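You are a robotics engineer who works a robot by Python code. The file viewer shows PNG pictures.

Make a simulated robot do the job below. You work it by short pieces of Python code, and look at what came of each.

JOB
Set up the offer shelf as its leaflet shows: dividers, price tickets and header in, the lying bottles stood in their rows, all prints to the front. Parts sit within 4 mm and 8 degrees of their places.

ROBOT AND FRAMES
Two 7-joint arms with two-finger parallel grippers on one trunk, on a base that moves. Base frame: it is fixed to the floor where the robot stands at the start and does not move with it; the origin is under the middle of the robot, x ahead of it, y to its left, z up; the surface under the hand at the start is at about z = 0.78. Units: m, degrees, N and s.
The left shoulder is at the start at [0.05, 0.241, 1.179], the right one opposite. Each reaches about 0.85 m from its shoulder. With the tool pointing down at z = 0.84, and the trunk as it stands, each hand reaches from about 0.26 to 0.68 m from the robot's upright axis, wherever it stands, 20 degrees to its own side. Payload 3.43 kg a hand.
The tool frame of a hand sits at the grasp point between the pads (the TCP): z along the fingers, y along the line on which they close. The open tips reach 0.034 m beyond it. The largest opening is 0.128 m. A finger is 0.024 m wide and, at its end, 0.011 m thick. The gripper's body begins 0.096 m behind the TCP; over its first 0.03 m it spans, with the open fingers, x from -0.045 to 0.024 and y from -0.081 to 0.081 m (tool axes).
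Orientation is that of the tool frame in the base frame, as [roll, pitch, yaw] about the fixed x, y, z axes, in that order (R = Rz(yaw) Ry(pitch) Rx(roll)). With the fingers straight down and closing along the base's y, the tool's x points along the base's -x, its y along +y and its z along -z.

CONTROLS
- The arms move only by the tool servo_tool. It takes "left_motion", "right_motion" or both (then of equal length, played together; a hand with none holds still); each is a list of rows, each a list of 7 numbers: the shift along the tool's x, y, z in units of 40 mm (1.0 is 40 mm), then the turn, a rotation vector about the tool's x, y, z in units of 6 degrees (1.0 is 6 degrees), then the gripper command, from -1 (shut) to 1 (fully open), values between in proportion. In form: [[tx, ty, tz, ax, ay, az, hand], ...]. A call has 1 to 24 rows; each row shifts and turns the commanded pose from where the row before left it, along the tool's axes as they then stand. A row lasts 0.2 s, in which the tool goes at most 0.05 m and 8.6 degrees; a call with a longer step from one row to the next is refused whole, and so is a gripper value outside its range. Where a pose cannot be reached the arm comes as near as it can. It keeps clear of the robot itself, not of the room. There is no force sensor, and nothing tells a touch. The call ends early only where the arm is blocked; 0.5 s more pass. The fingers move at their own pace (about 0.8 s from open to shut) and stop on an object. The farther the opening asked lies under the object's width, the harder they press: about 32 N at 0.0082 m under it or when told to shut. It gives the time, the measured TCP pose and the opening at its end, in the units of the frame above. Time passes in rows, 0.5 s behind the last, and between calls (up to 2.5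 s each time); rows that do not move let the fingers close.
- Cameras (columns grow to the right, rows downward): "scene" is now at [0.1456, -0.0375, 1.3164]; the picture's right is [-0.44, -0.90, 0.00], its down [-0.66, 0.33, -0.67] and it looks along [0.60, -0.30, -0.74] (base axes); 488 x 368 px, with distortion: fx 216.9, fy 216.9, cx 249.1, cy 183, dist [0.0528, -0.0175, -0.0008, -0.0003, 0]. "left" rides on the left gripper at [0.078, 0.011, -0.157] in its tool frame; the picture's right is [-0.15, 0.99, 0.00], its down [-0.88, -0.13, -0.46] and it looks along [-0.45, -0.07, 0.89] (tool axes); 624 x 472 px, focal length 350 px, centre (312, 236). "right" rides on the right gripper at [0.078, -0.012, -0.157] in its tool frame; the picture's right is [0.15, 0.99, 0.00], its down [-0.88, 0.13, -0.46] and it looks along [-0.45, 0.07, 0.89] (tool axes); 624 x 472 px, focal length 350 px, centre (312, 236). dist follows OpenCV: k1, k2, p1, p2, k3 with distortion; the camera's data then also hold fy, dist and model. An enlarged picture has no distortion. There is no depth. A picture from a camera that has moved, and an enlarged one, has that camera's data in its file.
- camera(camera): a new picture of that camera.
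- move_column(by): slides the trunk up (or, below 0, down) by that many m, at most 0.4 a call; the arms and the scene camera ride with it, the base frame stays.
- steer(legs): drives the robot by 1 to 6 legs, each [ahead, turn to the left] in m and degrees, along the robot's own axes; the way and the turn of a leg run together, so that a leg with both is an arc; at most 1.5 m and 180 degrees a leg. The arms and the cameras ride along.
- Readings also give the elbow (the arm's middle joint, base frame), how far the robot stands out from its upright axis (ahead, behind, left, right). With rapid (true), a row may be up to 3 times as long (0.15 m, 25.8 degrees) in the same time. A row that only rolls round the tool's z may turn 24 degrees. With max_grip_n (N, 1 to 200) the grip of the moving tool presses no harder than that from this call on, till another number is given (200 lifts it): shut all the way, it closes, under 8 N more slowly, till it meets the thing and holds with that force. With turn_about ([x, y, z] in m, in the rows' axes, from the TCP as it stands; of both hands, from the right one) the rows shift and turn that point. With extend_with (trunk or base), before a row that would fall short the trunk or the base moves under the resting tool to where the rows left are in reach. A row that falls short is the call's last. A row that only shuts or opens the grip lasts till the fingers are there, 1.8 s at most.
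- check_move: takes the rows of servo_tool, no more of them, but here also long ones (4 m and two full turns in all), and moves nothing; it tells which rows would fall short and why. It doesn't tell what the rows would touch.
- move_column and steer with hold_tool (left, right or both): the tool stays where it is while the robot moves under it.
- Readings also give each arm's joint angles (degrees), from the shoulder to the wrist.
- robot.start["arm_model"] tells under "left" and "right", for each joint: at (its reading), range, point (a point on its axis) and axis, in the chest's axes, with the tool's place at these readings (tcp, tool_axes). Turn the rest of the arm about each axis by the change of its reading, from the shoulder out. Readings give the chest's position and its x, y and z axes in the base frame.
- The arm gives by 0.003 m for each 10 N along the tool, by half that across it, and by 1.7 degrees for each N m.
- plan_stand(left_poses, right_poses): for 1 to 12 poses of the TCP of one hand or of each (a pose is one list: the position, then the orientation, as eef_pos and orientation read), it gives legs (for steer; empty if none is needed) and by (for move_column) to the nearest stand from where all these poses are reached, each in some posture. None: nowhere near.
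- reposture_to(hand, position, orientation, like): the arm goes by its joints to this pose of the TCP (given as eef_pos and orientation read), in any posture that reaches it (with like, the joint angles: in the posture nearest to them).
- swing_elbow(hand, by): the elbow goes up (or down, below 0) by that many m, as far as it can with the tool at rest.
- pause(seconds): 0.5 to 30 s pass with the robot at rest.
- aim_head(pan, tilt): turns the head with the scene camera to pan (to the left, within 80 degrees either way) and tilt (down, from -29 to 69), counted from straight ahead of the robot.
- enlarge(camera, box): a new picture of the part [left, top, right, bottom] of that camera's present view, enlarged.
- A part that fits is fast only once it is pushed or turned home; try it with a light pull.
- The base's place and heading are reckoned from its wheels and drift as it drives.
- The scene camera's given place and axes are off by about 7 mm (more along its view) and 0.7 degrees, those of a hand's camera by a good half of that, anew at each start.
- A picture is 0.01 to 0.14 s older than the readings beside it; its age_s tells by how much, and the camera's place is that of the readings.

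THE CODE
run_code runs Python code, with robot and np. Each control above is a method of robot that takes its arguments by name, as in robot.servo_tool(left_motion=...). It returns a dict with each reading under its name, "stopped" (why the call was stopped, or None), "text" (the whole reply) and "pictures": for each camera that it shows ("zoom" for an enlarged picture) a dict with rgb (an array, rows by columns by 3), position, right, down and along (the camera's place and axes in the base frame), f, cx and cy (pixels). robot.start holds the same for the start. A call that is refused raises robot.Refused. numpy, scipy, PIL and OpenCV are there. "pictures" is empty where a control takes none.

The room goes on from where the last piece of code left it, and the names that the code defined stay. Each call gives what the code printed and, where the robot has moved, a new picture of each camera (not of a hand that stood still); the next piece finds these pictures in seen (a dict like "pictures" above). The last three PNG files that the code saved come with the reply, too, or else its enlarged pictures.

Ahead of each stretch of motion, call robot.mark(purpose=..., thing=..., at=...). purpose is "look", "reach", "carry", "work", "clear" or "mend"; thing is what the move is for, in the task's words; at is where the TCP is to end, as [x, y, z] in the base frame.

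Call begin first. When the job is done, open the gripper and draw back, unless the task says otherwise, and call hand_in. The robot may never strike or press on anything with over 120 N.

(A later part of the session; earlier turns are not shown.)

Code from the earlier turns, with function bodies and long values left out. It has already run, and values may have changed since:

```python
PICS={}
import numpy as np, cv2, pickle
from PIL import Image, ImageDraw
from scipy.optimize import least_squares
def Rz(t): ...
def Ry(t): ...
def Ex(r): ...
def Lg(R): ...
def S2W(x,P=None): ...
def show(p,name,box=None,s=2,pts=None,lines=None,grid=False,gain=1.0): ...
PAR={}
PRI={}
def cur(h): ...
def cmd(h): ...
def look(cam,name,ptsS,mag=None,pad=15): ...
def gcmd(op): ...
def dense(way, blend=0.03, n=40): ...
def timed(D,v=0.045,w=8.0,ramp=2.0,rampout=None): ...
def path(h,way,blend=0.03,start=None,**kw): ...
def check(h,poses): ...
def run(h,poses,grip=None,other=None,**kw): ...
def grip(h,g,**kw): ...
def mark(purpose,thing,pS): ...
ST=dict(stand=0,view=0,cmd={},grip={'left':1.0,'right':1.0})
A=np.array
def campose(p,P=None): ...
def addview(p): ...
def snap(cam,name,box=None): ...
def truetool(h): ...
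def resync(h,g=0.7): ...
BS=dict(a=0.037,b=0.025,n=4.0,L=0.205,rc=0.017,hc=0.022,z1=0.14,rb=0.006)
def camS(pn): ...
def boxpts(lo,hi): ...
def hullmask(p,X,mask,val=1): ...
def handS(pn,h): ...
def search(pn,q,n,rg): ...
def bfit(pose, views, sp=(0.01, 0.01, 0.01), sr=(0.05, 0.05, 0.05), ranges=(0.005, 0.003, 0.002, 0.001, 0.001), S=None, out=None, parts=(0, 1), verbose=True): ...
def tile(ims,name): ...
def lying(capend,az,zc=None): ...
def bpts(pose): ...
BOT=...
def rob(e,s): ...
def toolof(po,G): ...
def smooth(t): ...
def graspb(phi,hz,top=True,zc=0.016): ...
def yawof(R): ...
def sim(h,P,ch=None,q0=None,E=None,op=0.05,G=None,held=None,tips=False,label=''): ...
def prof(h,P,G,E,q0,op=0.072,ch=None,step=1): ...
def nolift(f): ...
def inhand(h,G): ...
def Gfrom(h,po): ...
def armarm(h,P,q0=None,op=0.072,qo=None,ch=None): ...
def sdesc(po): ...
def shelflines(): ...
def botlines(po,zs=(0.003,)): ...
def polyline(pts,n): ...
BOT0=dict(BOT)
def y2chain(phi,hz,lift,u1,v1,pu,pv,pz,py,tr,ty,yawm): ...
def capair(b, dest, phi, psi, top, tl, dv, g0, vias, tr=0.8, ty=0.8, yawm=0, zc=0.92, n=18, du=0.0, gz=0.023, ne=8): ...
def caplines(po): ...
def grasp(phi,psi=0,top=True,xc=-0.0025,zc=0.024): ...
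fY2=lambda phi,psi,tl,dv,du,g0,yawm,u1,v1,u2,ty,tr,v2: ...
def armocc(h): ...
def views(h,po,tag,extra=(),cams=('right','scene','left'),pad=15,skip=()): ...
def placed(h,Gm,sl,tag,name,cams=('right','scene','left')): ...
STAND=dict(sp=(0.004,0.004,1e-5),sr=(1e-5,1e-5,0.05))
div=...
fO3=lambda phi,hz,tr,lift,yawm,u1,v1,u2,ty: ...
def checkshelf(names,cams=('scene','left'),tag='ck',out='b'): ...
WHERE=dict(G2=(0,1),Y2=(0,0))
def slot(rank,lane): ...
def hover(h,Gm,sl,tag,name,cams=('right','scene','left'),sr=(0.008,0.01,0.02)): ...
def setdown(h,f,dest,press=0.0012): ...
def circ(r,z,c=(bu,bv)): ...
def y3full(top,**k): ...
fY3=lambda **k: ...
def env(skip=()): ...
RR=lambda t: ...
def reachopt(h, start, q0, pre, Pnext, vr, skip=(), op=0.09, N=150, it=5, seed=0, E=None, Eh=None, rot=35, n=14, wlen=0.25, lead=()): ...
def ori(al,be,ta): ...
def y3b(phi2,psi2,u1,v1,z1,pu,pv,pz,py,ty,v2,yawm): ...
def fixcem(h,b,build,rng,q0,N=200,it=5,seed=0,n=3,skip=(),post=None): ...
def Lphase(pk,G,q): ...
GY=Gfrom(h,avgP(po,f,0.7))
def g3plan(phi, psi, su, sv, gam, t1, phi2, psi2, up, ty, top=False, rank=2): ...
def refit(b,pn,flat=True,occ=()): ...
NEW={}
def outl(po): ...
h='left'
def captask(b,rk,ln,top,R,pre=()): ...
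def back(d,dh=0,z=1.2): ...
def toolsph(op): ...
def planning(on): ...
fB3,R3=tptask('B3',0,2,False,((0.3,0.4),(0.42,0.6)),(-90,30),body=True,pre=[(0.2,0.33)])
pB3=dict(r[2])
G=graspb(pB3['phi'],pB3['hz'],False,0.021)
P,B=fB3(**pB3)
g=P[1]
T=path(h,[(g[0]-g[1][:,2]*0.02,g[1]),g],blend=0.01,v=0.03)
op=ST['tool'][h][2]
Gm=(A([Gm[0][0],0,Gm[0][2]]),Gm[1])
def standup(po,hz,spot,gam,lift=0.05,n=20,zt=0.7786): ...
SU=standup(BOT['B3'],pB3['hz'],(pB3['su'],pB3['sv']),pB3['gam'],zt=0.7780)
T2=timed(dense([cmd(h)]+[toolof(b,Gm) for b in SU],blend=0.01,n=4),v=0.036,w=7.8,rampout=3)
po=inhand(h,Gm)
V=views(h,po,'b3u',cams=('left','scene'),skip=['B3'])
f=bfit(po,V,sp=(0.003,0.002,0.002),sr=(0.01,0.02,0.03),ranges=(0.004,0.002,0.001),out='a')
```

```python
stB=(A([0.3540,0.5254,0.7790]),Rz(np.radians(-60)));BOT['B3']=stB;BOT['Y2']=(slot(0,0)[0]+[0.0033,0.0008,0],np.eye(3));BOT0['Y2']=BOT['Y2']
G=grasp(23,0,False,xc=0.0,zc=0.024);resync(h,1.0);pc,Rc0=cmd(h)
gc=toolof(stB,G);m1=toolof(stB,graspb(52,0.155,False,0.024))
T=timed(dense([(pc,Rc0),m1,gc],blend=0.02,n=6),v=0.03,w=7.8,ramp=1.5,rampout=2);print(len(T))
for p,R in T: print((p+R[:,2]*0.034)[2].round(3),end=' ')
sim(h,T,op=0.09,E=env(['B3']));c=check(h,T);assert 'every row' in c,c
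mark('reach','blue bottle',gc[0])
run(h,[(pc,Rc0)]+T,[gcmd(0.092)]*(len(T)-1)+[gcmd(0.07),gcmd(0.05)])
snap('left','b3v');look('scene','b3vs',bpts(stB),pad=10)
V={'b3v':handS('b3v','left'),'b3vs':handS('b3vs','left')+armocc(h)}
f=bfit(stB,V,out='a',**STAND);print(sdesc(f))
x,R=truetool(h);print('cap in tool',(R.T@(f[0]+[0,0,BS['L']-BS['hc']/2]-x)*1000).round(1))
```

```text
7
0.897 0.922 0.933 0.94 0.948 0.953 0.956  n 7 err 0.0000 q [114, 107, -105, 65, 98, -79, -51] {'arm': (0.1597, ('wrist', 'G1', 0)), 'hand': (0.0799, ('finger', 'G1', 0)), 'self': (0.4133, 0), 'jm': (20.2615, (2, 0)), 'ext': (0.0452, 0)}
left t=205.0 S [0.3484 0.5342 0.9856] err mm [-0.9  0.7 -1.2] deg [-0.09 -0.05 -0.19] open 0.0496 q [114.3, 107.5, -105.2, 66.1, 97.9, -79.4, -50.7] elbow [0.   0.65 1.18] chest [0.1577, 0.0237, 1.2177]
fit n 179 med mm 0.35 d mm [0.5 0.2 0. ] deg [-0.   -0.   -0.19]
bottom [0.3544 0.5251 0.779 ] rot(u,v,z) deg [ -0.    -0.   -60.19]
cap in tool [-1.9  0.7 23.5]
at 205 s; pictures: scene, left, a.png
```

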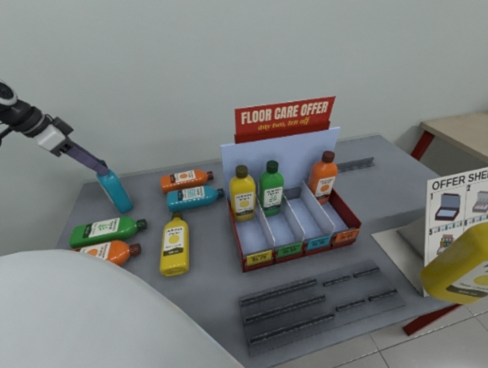

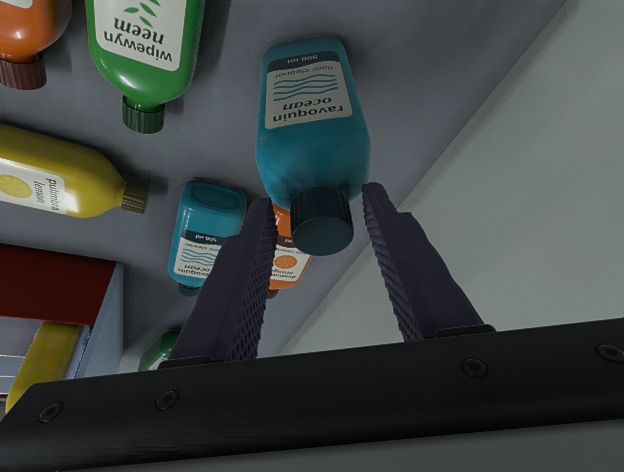

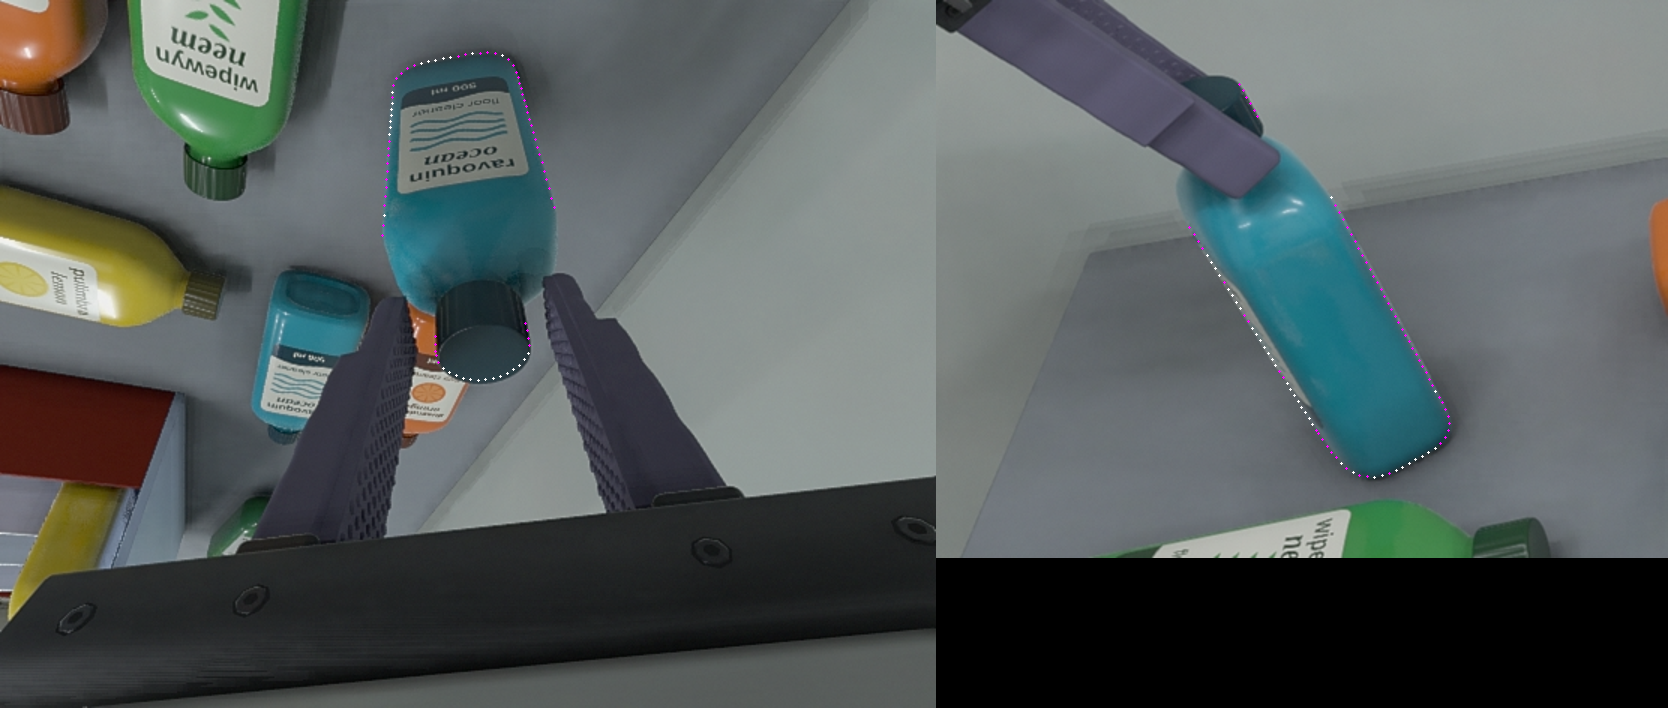

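```python
stB=f;BOT['B3']=stB;G=grasp(23,0,False,xc=0.0,zc=0.025);resync(h,1.0);gc=toolof(stB,G)
run(h,[gc,gc],[gcmd(0.045),-1]);op=ST['tool'][h][2];assert 0.027<op<0.036,op
Gm=Gfrom(h,stB);print(Gm[0]-G[0],np.degrees(Lg(Gm[1]@G[1].T)));Gm=(A([Gm[0][0],0,Gm[0][2]]),Gm[1]);resync(h,1.0)
sl=slot(0,2)
def carry_way(st,Gm,pts,y1=0,ty=0.85,n=24,yawm=0):
    y0=yawof(st[1]);return [toolof((p,Rz(np.radians(y0+(y1-y0)*smooth(f/ty)+yawm*np.sin(np.pi*min(1,f/ty))))),Gm) for p,f in polyline([st[0]]+pts,n)]
way=carry_way(stB,Gm,[[0.354,0.525,0.85],[0.3,0.45,0.895],[0.17,0.30,0.915],[0.085,0.2,0.917],[0.078,0.0,0.917],[0.085,-0.035,0.914],[0.10,-0.0425,0.91]],ty=0.8)
T=timed(dense([cmd(h)]+way,blend=0.02,n=4),v=0.044,w=7.8,rampout=3)
prof(h,T,Gm,env(['B3']),np.radians(ST['r'][h+'_joint angles']),op=0.033);c=check(h,T);print(c,armarm(h,T))
```

```text
left t=206.1 S [0.3491 0.5335 0.9887] err mm [-0.5 -0.1  0.9] deg [-0.17 -0.1  -0.1 ] open 0.0326 q [114.3, 107.3, -104.8, 65.9, 97.9, -79.7, -50.8] elbow [0.01 0.65 1.18] chest [0.1577, 0.0236, 1.2177]
[-0.0002 -0.0005  0.0009] [-0.0002 -0.2    -0.1038]
0 [0.349 0.534 0.999] hand 135 body   wall   held   9 table  tilt  0 arm 201 jm 33 [114, 107, -103, 65, 97, -82, -50]
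1 [0.349 0.534 1.032] hand 136 body   wall   held  41 table  tilt  0 arm 201 jm 28 [114, 106, -97, 66, 94, -87, -48]
2 [0.337 0.518 1.067] hand 150 body   wall   held  51 G1     tilt  0 arm 215 jm 23 [115, 106, -91, 72, 91, -92, -39]
3 [0.315 0.487 1.087] hand 176 body   wall   held  53 G1     tilt  0 arm 239 jm 21 [115, 108, -88, 83, 90, -94, -26]
4 [0.29  0.455 1.103] hand 205 body   wall   held  69 G1     tilt  0 arm 267 jm 20 [115, 109, -86, 94, 89, -95, -13]
5 [0.263 0.422 1.109] hand 221 tip    panel  held  72 B2     tilt  0 arm 299 jm 20 [115, 110, -86, 104, 87, -95, 2]
6 [0.235 0.39  1.114] hand 185 tip    panel  held  75 B2     tilt  0 arm 302 jm 19 [114, 108, -86, 113, 86, -96, 18]
7 [0.207 0.357 1.118] hand 152 tip    panel  held  77 Y1     tilt  0 arm 279 jm 17 [114, 105, -85, 120, 85, -98, 34]
8 [0.179 0.325 1.122] hand 122 tip    panel  held  81 Y1     tilt  0 arm 263 jm 14 [114, 99, -85, 126, 85, -101, 51]
9 [0.151 0.292 1.125] hand  99 tip    panel  held  82 tray   tilt  0 arm 247 jm 11 [114, 92, -85, 130, 85, -104, 67]
10 [0.123 0.259 1.126] hand  87 tip    panel  held  54 tray   tilt  0 arm 235 jm  8 [113, 83, -85, 132, 87, -107, 84]
11 [0.096 0.225 1.126] hand  93 tip    panel  held  29 tray   tilt  0 arm 234 jm  6 [113, 73, -86, 131, 89, -109, 98]
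12 [0.075 0.189 1.127] hand  99 tip    Y2c    held  20 tray   tilt  0 arm 235 jm  5 [112, 63, -87, 128, 90, -110, 110]
13 [0.073 0.145 1.127] hand  98 tip    Y2c    held  20 tray   tilt  0 arm 214 jm  5 [111, 54, -88, 121, 89, -110, 113]
14 [0.072 0.102 1.127] hand  98 tip    Y2c    held  20 tray   tilt  0 arm 195 jm  6 [110, 46, -89, 113, 87, -109, 114]
15 [0.07  0.059 1.127] hand  98 tip    G2c    held  20 tray   tilt  0 arm 182 jm  7 [109, 38, -90, 104, 85, -108, 113]
16 [0.069 0.016 1.127] hand  98 tip    G2c    held  20 tray   tilt  0 arm 171 jm  9 [108, 31, -91, 94, 84, -106, 111]
17 [ 0.074 -0.019  1.125] hand  97 tip    G2c    held  18 tray   tilt  0 arm 160 jm 10 [107, 25, -92, 85, 82, -105, 107]
18 [ 0.086 -0.037  1.121] hand  91 tip    hdr    held  14 tray   tilt  0 arm 155 jm 12 [106, 23, -92, 79, 81, -103, 104]
19 [ 0.09  -0.042  1.12 ] hand  86 tip    hdr    held  13 tray   tilt  0 arm 154 jm 12 [106, 22, -92, 77, 81, -103, 103]
err 1.7524550587160787e-06
every row is in reach (0.151, 'cam', 'tip', 18)
at 206 s; pictures: scene, left
```

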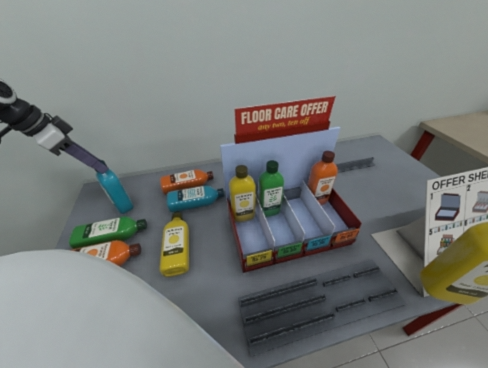

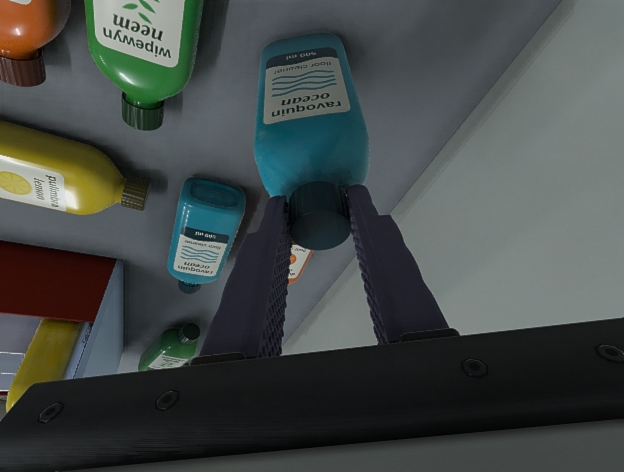

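```python
way=carry_way(stB,Gm,[[0.354,0.525,0.85],[0.3,0.45,0.895],[0.17,0.30,0.915],[0.083,0.2,0.917],[0.078,0.0,0.917],[0.085,-0.035,0.914],[0.10,-0.0425,0.91]],ty=0.97)
T=timed(dense([cmd(h)]+way,blend=0.02,n=4),v=0.044,w=7.8,rampout=3)
sim(h,T,op=0.033,E=env(['B3']),G=Gm,held=(2,len(T)-3),tips=True);c=check(h,T);assert 'every row' in c,c
mark('carry','blue bottle',toolof(sl,Gm)[0])
run(h,T,-1)
po=inhand(h,Gm);V=views(h,po,'b3p',skip=['B3'],extra=[],cams=('left','scene','right'))
V['b3pr'].append(bpts(inhand('right',GY)))
f=bfit(po,V,sp=(0.003,0.002,0.002),sr=(0.008,0.012,0.03),ranges=(0.004,0.003,0.002,0.001,0.001),out='a');print(sdesc(po),'\n',sdesc(f),bfit.sd.round(4))
show('b3pl','b',s=1.8,gain=1.5,lines=shelflines()+botlines(slot(0,1),zs=())+botlines(slot(0,3),zs=()))
```

```text
n 20 err 0.0000 q [106, 22, -93, 77, 81, -102, 103] {'arm': (0.1559, ('upper', 'hdr', 19)), 'hand': (0.0861, ('tip', 'hdr', 19)), 'self': (0.1279, 13), 'jm': (8.0465, (6, 12)), 'ext': (0.0758, 1), 'held': (0.0199, ('tray', 16))}
left t=210.5 S [ 0.0894 -0.0424  1.1168] err mm [-0.6  0.1 -2.9] deg [-0.09  0.   -0.33] open 0.0326 q [108.2, 21.9, -96.7, 77.5, 83.8, -99.8, 103.3] elbow [0.06 0.25 1.31] chest [0.1579, 0.0232, 1.2183]
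fit n 156 med mm 0.44 d mm [-3.1 -0.4  1.8] deg [-0.19 -0.12 -0.58]
bottom [ 0.0994 -0.0428  0.9071] rot(u,v,z) deg [-0.09  0.   -0.33] 
 bottom [ 0.0964 -0.0436  0.9089] rot(u,v,z) deg [-0.28 -0.12 -0.91] [0.0006 0.0004 0.0006 0.0051 0.0073 0.0236]
at 211 s; pictures: scene, left, a.png, b.png
```

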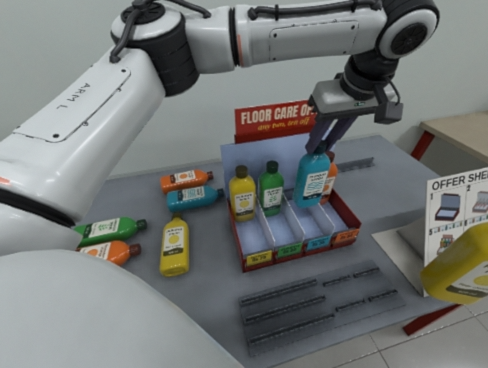

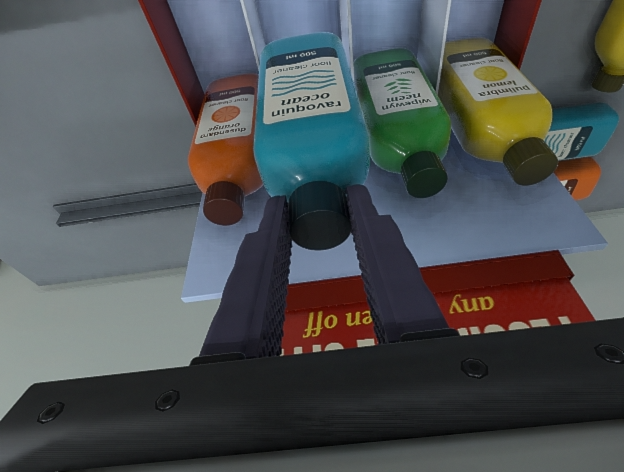

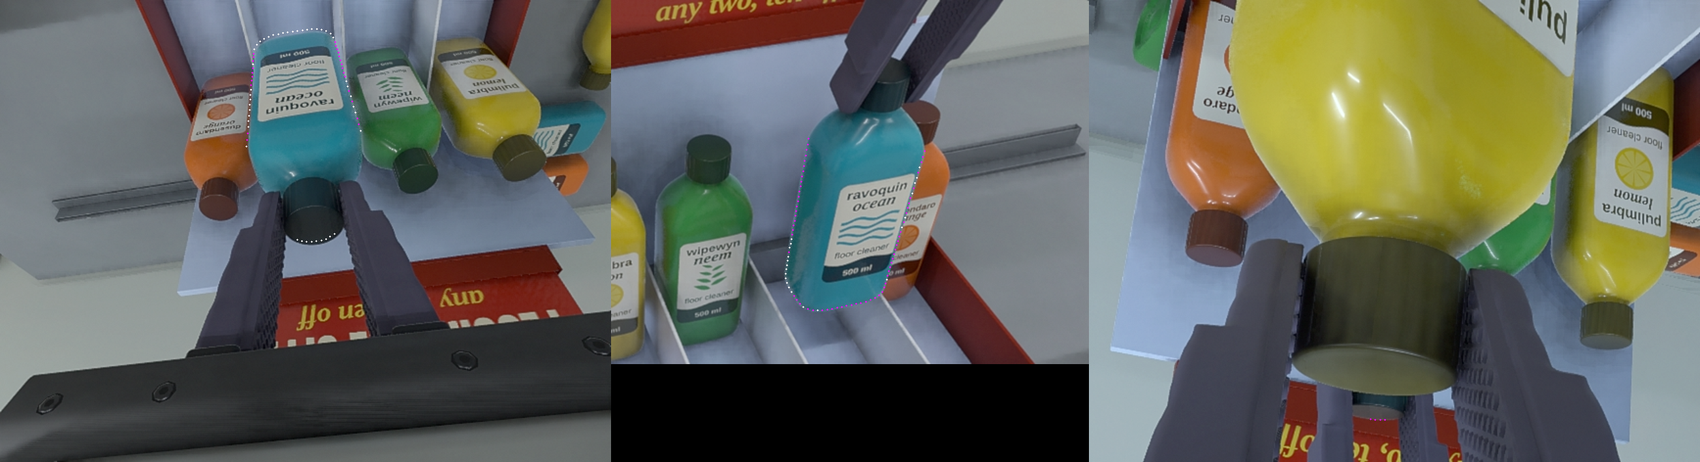

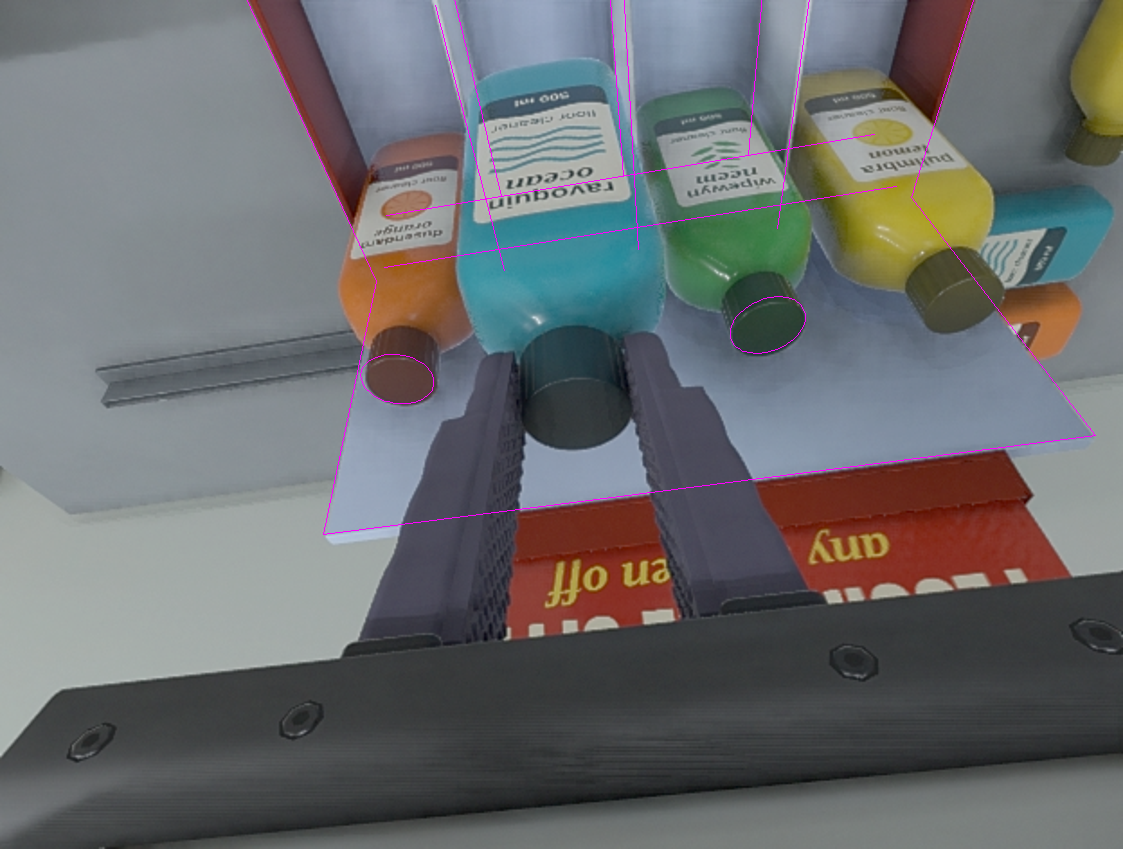

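```python
src4='''
def shelfboxes():
    P=PAR;W=P['W'];t=P['tw'];zt=P['zt']
    return dict(panel=([P['uB'],-W,zt],[P['uB']+P['tP'],W,P['zP']]),L=([t,W-t,zt],[P['uB'],W,P['zs']]),R=([t,-W,zt],[P['uB'],-W+t,P['zs']]),F=([0,-W,zt],[t,W,P['zf']]),floor=([t,-W+t,zt],[P['uB'],W-t,P['zfl']]),cf=([t,-W+t,zt],[P['uf'],W-t,P['zc2']]),cb=([P['ub'],-W+t,zt],[P['uB'],W-t,P['zc']]))
def raybox(o,X,lo,hi):
    d=X-o;d[np.abs(d)<1e-9]=1e-9;t1=(A(lo)-o)/d;t2=(A(hi)-o)/d;a=np.minimum(t1,t2).max(1);b=np.maximum(t1,t2).min(1);return (a<b)&(a<0.995)&(b>0)
def edgepts(p):
    c=p['position'];Bx=shelfboxes();out=[]
    for nm in('panel','L','R','F'):
        lo,hi=map(A,Bx[nm])
        for ax in range(3):
            a1,a2=[a for a in range(3) if a!=ax]
            for s1 in(0,1):
                for s2 in(0,1):
                    x=lo.copy();x[a1]=(lo,hi)[s1][a1];x[a2]=(lo,hi)[s2][a2];f1=(c[a1]-x[a1])*(2*s1-1)>0;f2=(c[a2]-x[a2])*(2*s2-1)>0
                    if f1==f2 or hi[ax]-lo[ax]<0.02: continue
                    t=np.arange(lo[ax]+0.004,hi[ax]-0.004,0.004);X=np.tile(x,(len(t),1));X[:,ax]=t;D=np.zeros(3);D[ax]=1
                    if nm=='panel': k=(X[:,2]>0.885)&((X[:,2]<1.067)|(np.abs(X[:,1])>0.142))
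                    elif nm in'LR': k=(X[:,2]>0.85)&(X[:,0]<0.2)|((X[:,2]<0.78)&(np.abs(X[:,1])>0.172))
                    else: k=((X[:,2]<0.78)&(X[:,0]<0.001))|((np.abs(X[:,1])>0.172)&(X[:,0]<0.001))
                    out+=[np.r_[q,D] for q in X[k]]
    E=A(out);ok=np.ones(len(E),bool)
    for lo,hi in Bx.values(): ok&=~raybox(c,E[:,:3].copy(),A(lo)+0.0003,A(hi)-0.0003)
    E=E[ok];return E[(E[:,:3]-c)@p['along']>0.05]
def viewfit(pns,occ,ranges=(0.004,0.002,0.0012,0.001),verbose=True,out=None,scale=1.5,stand=False):
    # pictures of one view (or, with stand, of one stand); occ: {picture: occluders}
    names=[]
    for pn in pns:
        p=PICS[pn];addview(p);v='v%s_'%p['view'] if p['cam']=='scene' else 'v%s%s_'%(p['cam'][0],p['tv'])
        names+=[v+a+str(i) for a in'pr' for i in range(3) if v+a+str(i) not in names]
    sg=A([PRI[n][1]*scale for n in names])
    if stand: k=PICS[pns[0]]['stand'];names+=['st%d_%d'%(k,i) for i in range(3)];sg=np.r_[sg,0.02,0.02,0.03]
    P=dict(PAR);y=A([PAR[n] for n in names])/sg
    def pr(pn,X):
        p=PICS[pn];o,R=campose(p,P);x=(S2W(X)-o)@R;return np.c_[x[:,0]/x[:,2]*p['f']+p['cx'],x[:,1]/x[:,2]*p.get('fy',p['f'])+p['cy']],x[:,2]
    tick=[boxpts([-0.011,(1.5-j)*0.085-0.038,0.815],[0.0,(1.5-j)*0.085+0.038,0.872]) for j in range(4)];dv=[boxpts([0.003,v-0.002,0.82],[0.2,v+0.002,0.895]) for v in(-0.085,0,0.085)]
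    for rg in ranges:
        T=[]
        for pn in pns:
            c=camS(pn);H,W=c['rgb'].shape[:2];E=edgepts(c);m=np.zeros((H,W),np.uint8)
            for X in list(occ[pn])+tick+dv: hullmask(c,X,m)
            m=cv2.dilate(m,np.ones((7,7),np.uint8));q,z=pr(pn,E[:,:3]);q2,_=pr(pn,E[:,:3]+E[:,3:]*0.002);d=q2-q;n=np.c_[d[:,1],-d[:,0]]/np.linalg.norm(d,axis=1)[:,None]
            ok=(q[:,0]>6)&(q[:,0]<W-6)&(q[:,1]>6)&(q[:,1]<H-6);ok[ok]=m[q[ok,1].astype(int),q[ok,0].astype(int)]==0
            if ok.sum()<3: continue
            k=c['f']/z[ok];t,w=search(pn,q[ok],n[ok],max(2.0,round(rg*np.median(k))));T.append((pn,E[ok,:3],t,n[ok],w,k))
        if not T: print('no edges',pns);return
        def raw(y):
            P.update(zip(names,y*sg));return np.concatenate([((pr(pn,X)[0]-t)*n).sum(1)*w/k for pn,X,t,n,w,k in T])
        r=least_squares(lambda y:np.r_[rob(raw(y),max(0.0005,rg*0.4))/0.0014,y],y);y=r.x;e=raw(y)*1000
        before=[pr(pn,A([[0.1,0,0.92]]))[0] for pn in pns];PAR.update({n:float(P[n]) for n in names})
    if verbose: print('viewfit',pns,'n',[len(t[1]) for t in T],'med',np.median(np.abs(e[e!=0])).round(2),(y*sg*1000).round(1))
    if out:
        ims=[]
        for pn,X,t,n,w,k in T:
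            s=1.4;I=show(pn,None,s=s,gain=1.3);d=ImageDraw.Draw(I);q=pr(pn,X)[0];er=np.abs(((q-t)*n).sum(1))/k
            for a,b,ww in zip(q*s-0.5,er,w): d.ellipse([a[0]-1,a[1]-1,a[0]+1,a[1]+1],fill=(0,255,0) if b<0.0006 and ww>0 else (255,0,255))
            ims.append(I)
        tile(ims,out)
def allocc(pn,held=()):
    c=PICS[pn]['cam'];o=handS(pn,'left')+handS(pn,'right')+[bpts(b) for b in held]+[bpts(b) for k,b in BOT.items() if b[0][1]>-1 and k not in ST.get('inhand',())]
    for hh in('left','right'):
        if hh!=c: o+=armocc(hh)
    return o
SHELFPTS=boxpts([0,-0.175,0.78],[0.21,0.175,0.9]).tolist()+[[0.2,0.175,1.07],[0.2,-0.175,1.07]]
def calib(cams,held=(),out=None,tag='cal',**k):
    for c in cams:
        pn=tag+c[0];look(c,pn,SHELFPTS,pad=5);viewfit([pn],{pn:allocc(pn,held)},out=out if c==cams[0] else (chr(ord(out)+cams.index(c)) if out else None),**k)
'''
open('lib11.py','w').write(src4);exec(src4)
ST['inhand']=['B3','Y3'];calib(['scene','left'],held=[po,inhand('right',GY)],out='a')
for pn in('b3ps','b3pl'):
    for n in('G2','O3','Y2'):
        s_=slot(*WHERE[n]);o=div+handS(pn,'left')+[bpts(po)]+[bpts(BOT[k]) for k in('Y2','G2') if k!=n and pn=='b3ps' and BOT[k][0][1]>s_[0][1]]
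        try: ff=bfit(s_,{pn:o},ranges=(0.004,0.002,0.001,0.001),verbose=False,**STAND);print(pn,n,((ff[0]-s_[0])*1000)[:2].round(1),(bfit.sd[:2]*1000).round(1))
        except Exception as e: pass
po=inhand(h,Gm);print(sdesc(po))
for ks in(['b3pl'],['b3ps'],['b3pl','b3ps']):
    f=bfit(po,{k:V[k] for k in ks},sp=(0.003,0.002,0.002),sr=(0.008,0.012,0.03),ranges=(0.004,0.003,0.002,0.001,0.001));print(ks,sdesc(f))
```

```text
viewfit ['cals'] n [238] med 0.17 [ 0.2  0.  -0.2 -0.4 -0.3 -0. ]
viewfit ['call'] n [82] med 0.1 [ 1.  -0.1 -0.2  0.1  0.6 -0.7]
b3ps G2 [0.2 0.5] [0.6 0.5]
b3ps O3 [0.3 0.7] [1.1 0.8]
b3ps Y2 [2.1 1.3] [1.3 0.9]
b3pl G2 [1.3 0.5] [0.4 0.5]
b3pl O3 [0.7 0.5] [0.5 0.6]
b3pl Y2 [3.9 1.3] [0.5 0.5]
bottom [ 0.0982 -0.043   0.9069] rot(u,v,z) deg [-0.12  0.04 -0.29]
fit n 68 med mm 0.32 d mm [-0.8 -0.3  1.9] deg [-0.14  0.03  0.19]
['b3pl'] bottom [ 0.0974 -0.0436  0.9088] rot(u,v,z) deg [-0.25  0.07 -0.11]
fit n 84 med mm 0.27 d mm [-1.9 -0.8  1. ] deg [-0.02 -0.13 -0.29]
['b3ps'] bottom [ 0.0965 -0.0439  0.9079] rot(u,v,z) deg [-0.14 -0.1  -0.58]
fit n 152 med mm 0.39 d mm [-2.1 -0.4  2.4] deg [-0.15  0.13 -0.57]
['b3pl', 'b3ps'] bottom [ 0.0959 -0.0437  0.9093] rot(u,v,z) deg [-0.26  0.16 -0.86]
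at 211 s; pictures: a.png, b.png
```

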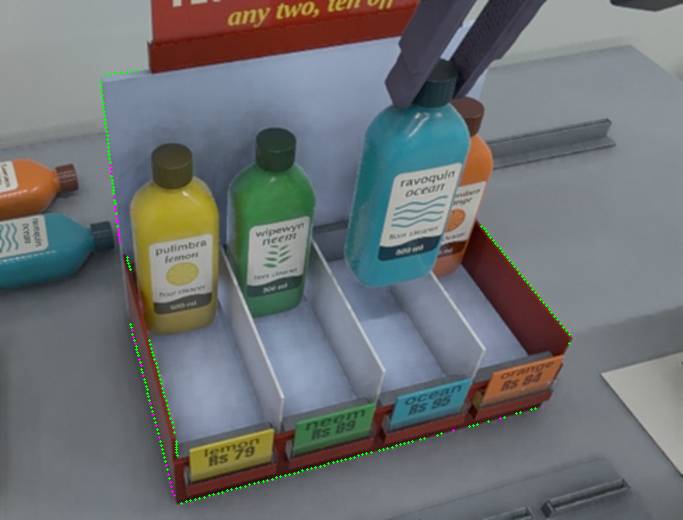

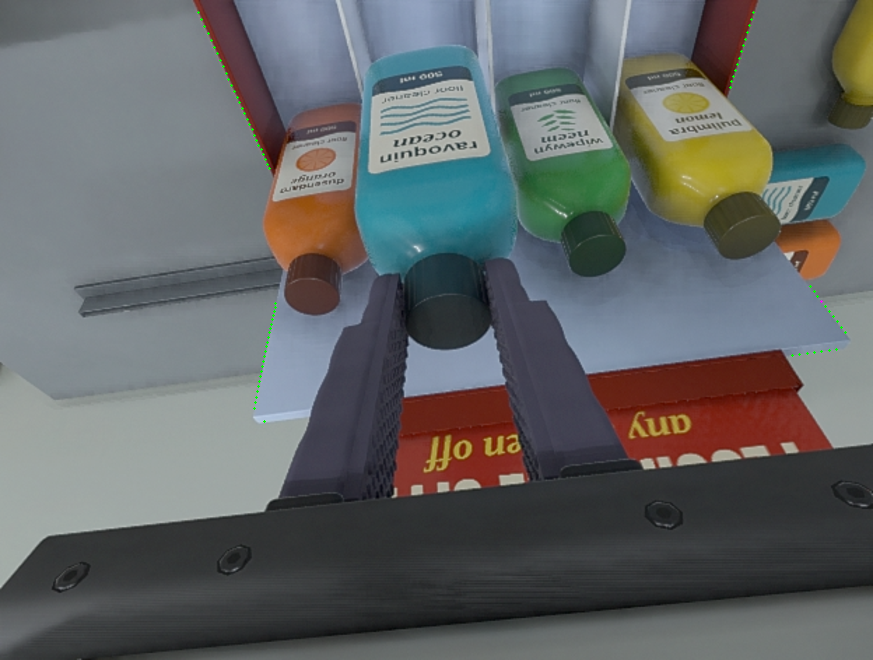

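```python
def goin(h,f,dest,thing,hov=0.0045,v=0.03):
    resync(h,1.0);Rd=dest[1]@f[1].T;pc,Rc=cmd(h);tg=(dest[0]+[0,0,hov]+Rd@(pc-f[0]),Rd@Rc);du=tg[0][0]-pc[0];dz=pc[2]-tg[0][2]
    way=[(A([pc[0]+du*0.35,tg[0][1],pc[2]-0.003]),tg[1]),(A([tg[0][0]-min(0.002,du*0.1),tg[0][1],pc[2]-dz*0.3]),tg[1]),tg]
    T=path(h,way,blend=0.012,v=v,ramp=1.5,rampout=2.5);mark('carry',thing,tg[0]-[0,0,hov]);run(h,T,-1)
fa=(A([0.0969,-0.0436,0.9082]),Ex(np.radians([-0.2,0.03,-0.4])));Gm=Gfrom(h,fa)
goin(h,fa,sl,'blue bottle')
def hover(h,Gm,sl,tag,name,cams=('left','scene'),sr=(0.008,0.01,0.02),refs=(),held=()):
    po=inhand(h,Gm);calib(list(cams),held=[po,*held]);po=inhand(h,Gm);V=views(h,po,tag,extra=div+[bpts(b) for b in held],skip=[name],cams=cams)
    for k in V:
        try:
            ff=bfit(po,{k:V[k]},sp=(0.002,0.002,0.001),sr=sr,ranges=(0.003,0.002,0.001,0.001),verbose=False);print(' ',k,'off',((ff[0]-sl[0])*1000).round(1),'cap',((ff[0]+ff[1][:,2]*BS['L']-sl[0]-[0,0,BS['L']])*1000).round(1),'n',len(bfit.T[0][2]))
        except Exception as e: print(' ',k,'n/a')
    f=bfit(po,V,sp=(0.002,0.002,0.001),sr=sr,ranges=(0.003,0.002,0.001,0.001),out='a');print('kin off',((po[0]-sl[0])*1000).round(1),np.degrees(Lg(po[1])).round(2),'\n',sdesc(f),'off mm',((f[0]-sl[0])*1000).round(1),'cap',((f[0]+f[1][:,2]*BS['L']-sl[0]-[0,0,BS['L']])*1000).round(1),'sd',(bfit.sd[:3]*1000).round(1))
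    return f
f=hover(h,Gm,sl,'b3q','B3',held=[inhand('right',GY)])
look('left','hz',[slot(0,3)[0]+[0,0,0.1],slot(0,1)[0]+[0,0,0.1],sl[0],sl[0]+[0,0,0.2]],pad=30);show('hz','b',s=1.8,gain=1.5,lines=shelflines()+botlines(slot(0,1))+botlines(slot(0,3))+botlines((sl[0]+[0,0,0.0045],sl[1])))
```

```text
left t=212.2 S [ 0.152  -0.0421  1.0309] err mm [-0.2  0.  -1.8] deg [0.54 0.03 0.32] open 0.0326 q [99.9, 24.7, -101.4, 72.0, 77.9, -89.7, 98.2] elbow [0.08 0.26 1.27] chest [0.1585, 0.0226, 1.2195]
viewfit ['call'] n [40] med 0.2 [ 0.5 -1.2 -0.6  0.5  0.1  0.6]
viewfit ['cals'] n [236] med 0.15 [ 0.1  0.1 -0.3 -0.4 -0.1  0.1]
  b3ql off [0.9 1.3 3.6] cap [ 1.2 -0.6  3.6] n 29
  b3qs off [-0.2  0.7  3.3] cap [-0.2 -1.1  3.3] n 22
fit n 49 med mm 0.25 d mm [1.1 0.9 0. ] deg [ 0.07  0.18 -0.03]
kin off [0.1 1.  3.3] [ 0.54 -0.    0.24] 
 bottom [ 0.1607 -0.0404  0.8229] rot(u,v,z) deg [0.61 0.18 0.21] off mm [0.9 2.1 3.3] cap [ 1.5 -0.   3.3] sd [0.7 0.7 0.8]
at 212 s; pictures: scene, left, a.png, b.png
```

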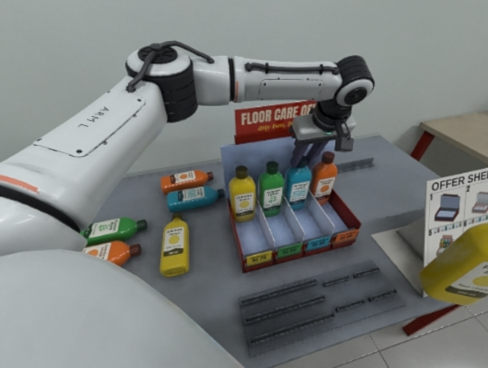

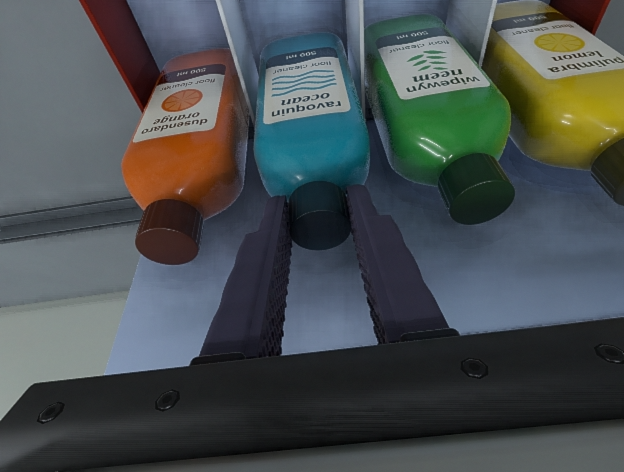

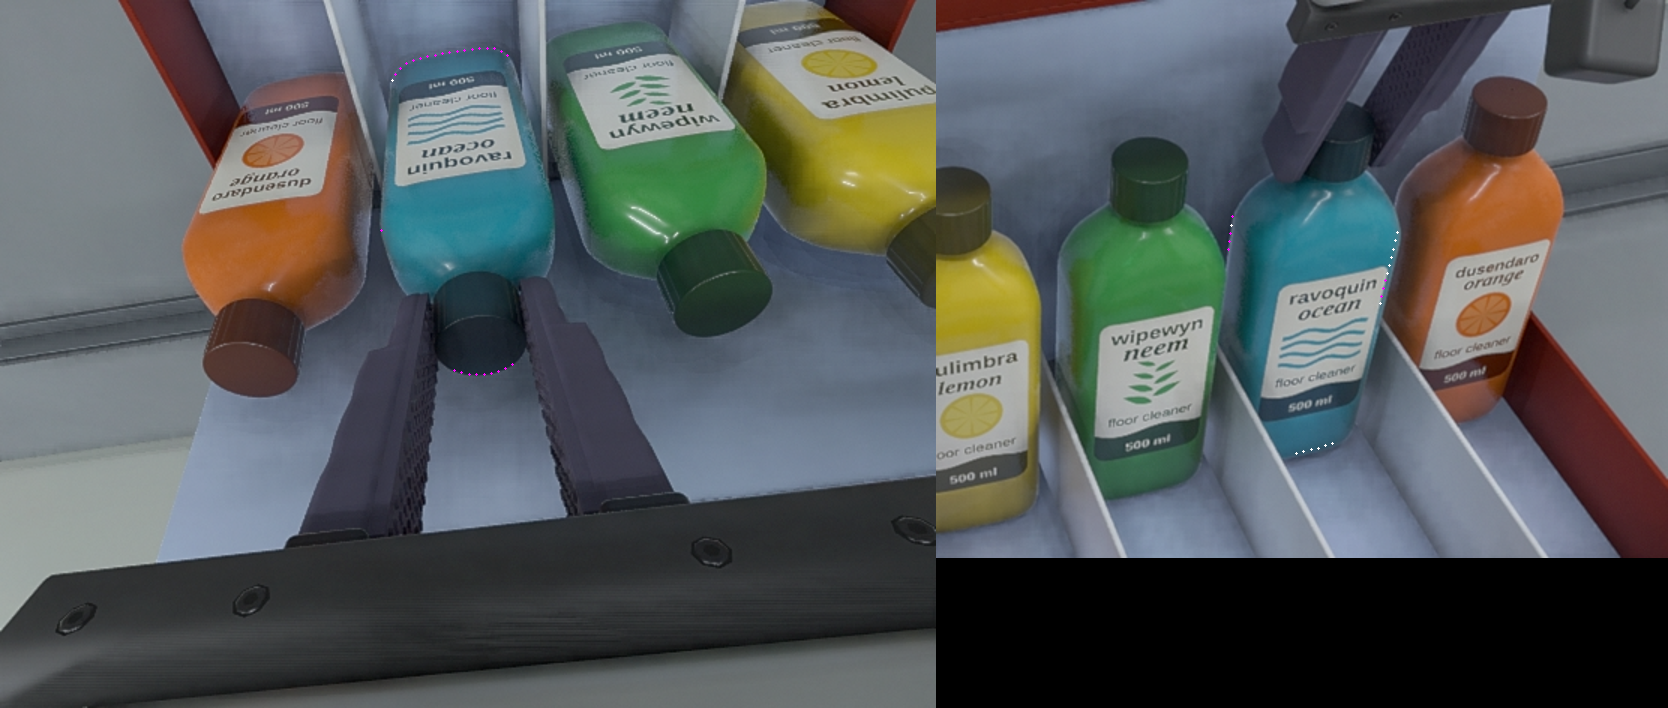

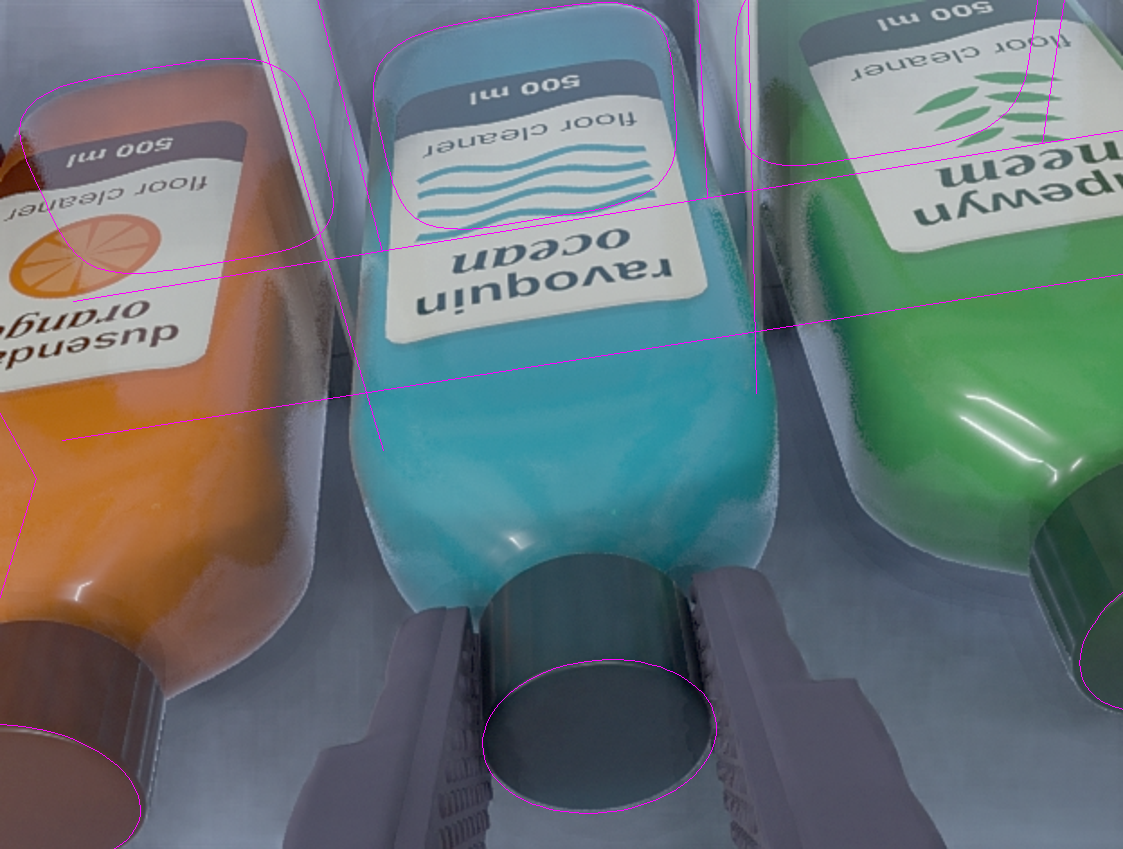

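```python
fa=(sl[0]+[0.0005,0.0013,0.0033],Ex(np.radians([0.55,0.05,0.2])));Gm=Gfrom(h,fa)
setdown(h,fa,sl,press=0.0012)
f=hover(h,Gm,sl,'b3t','B3',held=[inhand('right',GY)])
```

```text
left t=212.9 S [ 0.1516 -0.0418  1.0285] err mm [ 0.3 -0.5  2.1] deg [-0.09 -0.15  0.12] open 0.0326 q [99.6, 25.1, -101.4, 72.8, 77.3, -89.1, 99.0] elbow [0.08 0.26 1.26] chest [0.1584, 0.0225, 1.2195]
viewfit ['call'] n [40] med 0.17 [ 0.8 -0.9  0.   0.4 -0.   0.8]
viewfit ['cals'] n [236] med 0.15 [ 0.2  0.1 -0.3 -0.5 -0.2  0. ]
  b3tl off [ 1.1 -0.2  0.4] cap [ 0.9 -0.1  0.4] n 29
  b3ts off [-0.4  0.7 -0.1] cap [-0.4  0.9 -0.1] n 21
fit n 51 med mm 0.19 d mm [0.6 0.3 0.1] deg [ 0.07  0.12 -0.05]
kin off [ 0.8 -0.5  0.2] [-0.08 -0.16  0.11] 
 bottom [ 0.1609 -0.0425  0.8199] rot(u,v,z) deg [-0.   -0.04  0.06] off mm [ 1.1 -0.   0.3] cap [ 1.  -0.   0.3] sd [0.7 0.6 0.8]
at 213 s; pictures: scene, left, a.png
```

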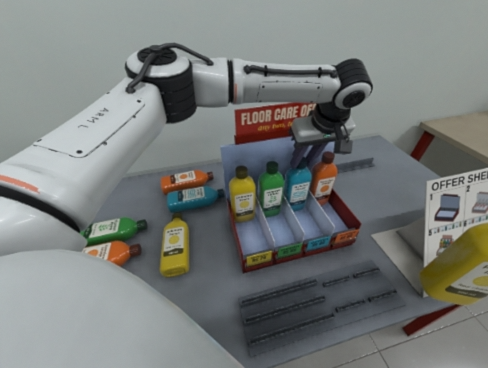

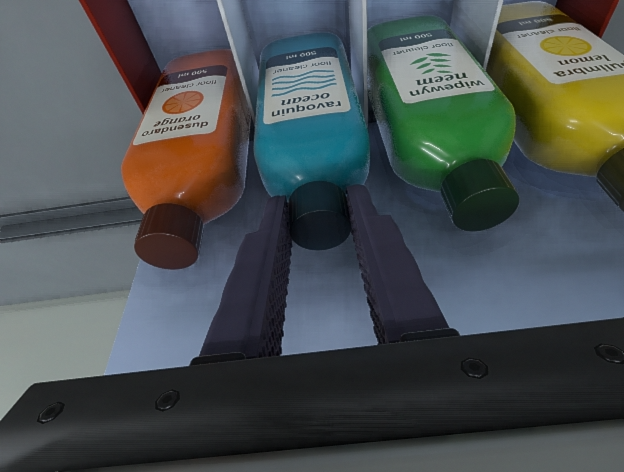

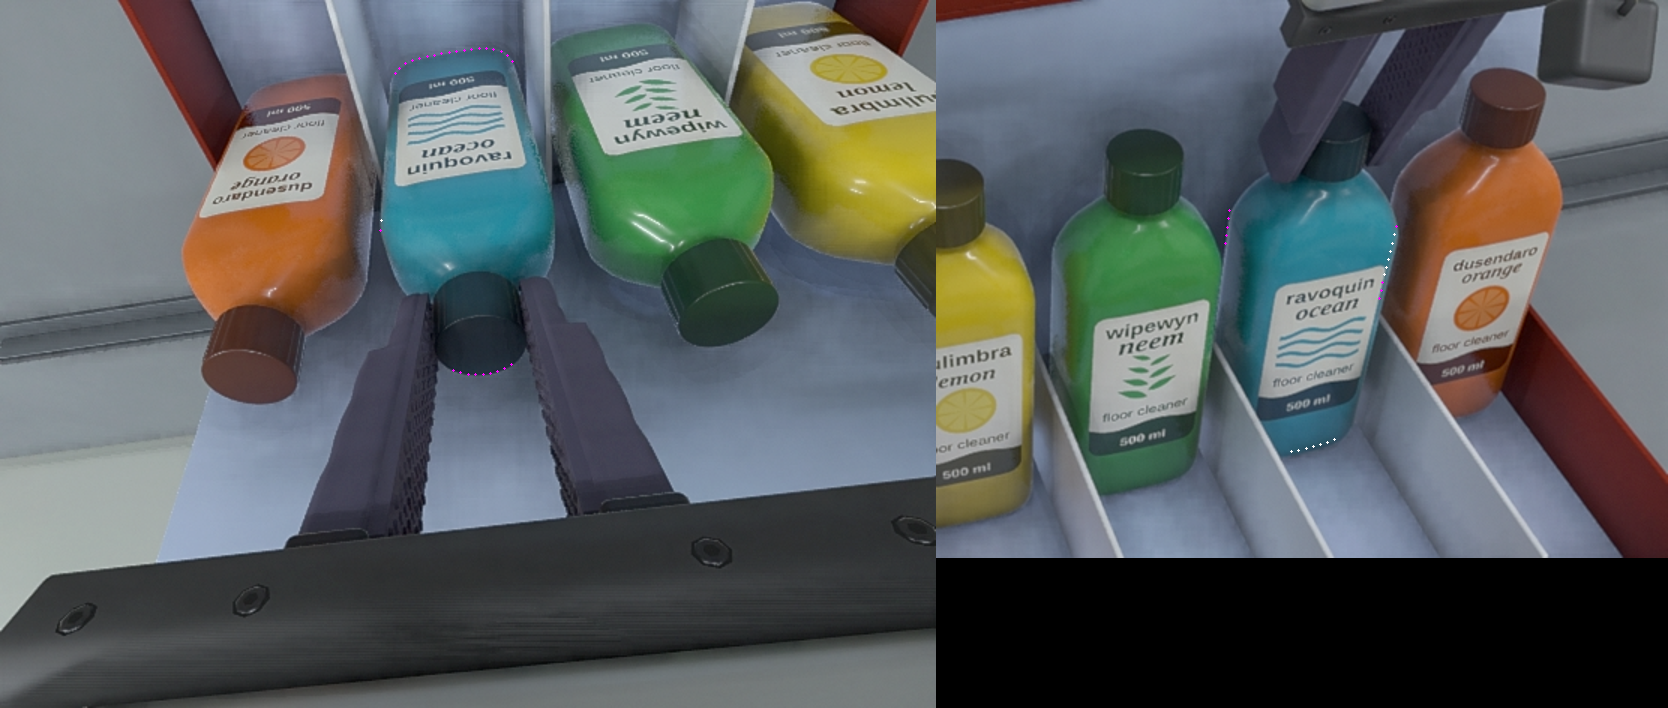

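```python
BOT['B3']=slot(0,2);BOT0['B3']=BOT['B3'];WHERE['B3']=(0,2);ST['inhand']=['Y3']
mark('clear','blue bottle',cur(h)[0]+[-0.02,0,0.045])
grip(h,gcmd(0.05));resync(h,1.0);pc,Rc0=cmd(h)
G=grasp(23,0,False,xc=0.0,zc=0.025);gc=toolof(BOT['Y2'],G);zt_=gc[1][:,2]
T=path(h,[(pc-zt_*0.05,gc[1]),(gc[0]-zt_*0.05,gc[1]),gc],blend=0.018,v=0.04,ramp=1.5,rampout=2.5)
prof(h,T,None,env(),np.radians(ST['r'][h+'_joint angles']),op=0.05);c=check(h,T);assert 'every row' in c,c
mark('mend','yellow bottle',gc[0])
run(h,T,gcmd(0.05))
def standfit(h,name,tag,cams=('left','scene'),held=(),cal=True):
    if cal: calib(list(cams),held=held)
    s_=BOT[name];V=views(h,s_,tag,extra=div+[bpts(b) for b in held],skip=[name],cams=cams);sl_=slot(*WHERE[name])
    for k in V:
        ff=bfit(s_,{k:V[k]},ranges=(0.003,0.002,0.001,0.001),verbose=False,**STAND);print(' ',k,((ff[0]-sl_[0])*1000).round(1),len(bfit.T[0][2]))
    f=bfit(s_,V,ranges=(0.003,0.002,0.001,0.001),out='a',**STAND);print('off',((f[0]-sl_[0])*1000).round(1),'yaw',round(yawof(f[1]),1));return f
f=standfit(h,'Y2','y2m',held=[inhand('right',GY)])
x,R=truetool(h);print('cap in tool',(R.T@(f[0]+[0,0,BS['L']-BS['hc']/2]-x)*1000).round(1))
```

```text
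left t=213.9 S [ 0.1507 -0.042   1.0278] err mm [-0.6 -0.7  1.4] deg [-0.18 -0.15  0.08] open 0.0508 q [99.5, 25.1, -101.4, 72.9, 77.2, -89.1, 99.0] elbow [0.08 0.26 1.27] chest [0.1582, 0.023, 1.2195]
0 [ 0.146 -0.042  1.039] hand   8 tip    B3c    arm 117 jm 25 [101, 25, -101, 74, 78, -90, 99]
1 [ 0.133 -0.036  1.071] hand  21 tip    B3c    arm 134 jm 21 [104, 26, -99, 76, 80, -94, 100]
2 [ 0.132 -0.001  1.074] hand  23 tip    B3c    arm 137 jm 20 [105, 32, -99, 86, 80, -95, 103]
3 [0.132 0.035 1.074] hand  25 tip    G2c    arm 139 jm 19 [106, 39, -99, 94, 80, -96, 105]
4 [0.133 0.071 1.074] hand  24 tip    G2c    arm 144 jm 18 [107, 45, -100, 102, 80, -97, 106]
5 [0.133 0.107 1.074] hand  24 tip    Y2c    arm 151 jm 17 [109, 52, -100, 109, 80, -98, 106]
6 [0.142 0.128 1.055] hand  11 tip    Y2c    arm 133 jm 19 [107, 56, -101, 112, 78, -96, 105]
7 [0.151 0.128 1.035] hand   8 tip    Y2c    arm 114 jm 22 [105, 57, -102, 112, 76, -93, 105]
8 [0.153 0.128 1.028] hand   6 tip    Y2s    arm 107 jm 23 [104, 57, -103, 111, 75, -92, 105]
err 2.361398375176494e-06
left t=216.2 S [0.1538 0.1297 1.0287] err mm [0.4 1.4 0.3] deg [-0.28  0.1  -0.31] open 0.0508 q [103.6, 57.5, -102.2, 111.6, 74.4, -92.2, 104.3] elbow [0.12 0.43 1.26] chest [0.1578, 0.023, 1.2218]
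viewfit ['call'] n [18] med 0.08 [ 0.  -0.4  0.   0.3 -0.  -0.2]
viewfit ['cals'] n [226] med 0.12 [ 0.   0.1  0.3 -0.8  0.  -0.7]
  y2ml [4.6 1.2 0. ] 43
  y2ms [2.5 1.  0. ] 47
fit n 86 med mm 0.31 d mm [ 1.   0.2 -0. ] deg [-0.    0.   -0.96]
off [ 4.3  1.  -0. ] yaw -1.0
cap in tool [-0.5 -0.7 25.5]
at 216 s; pictures: scene, left, a.png
```

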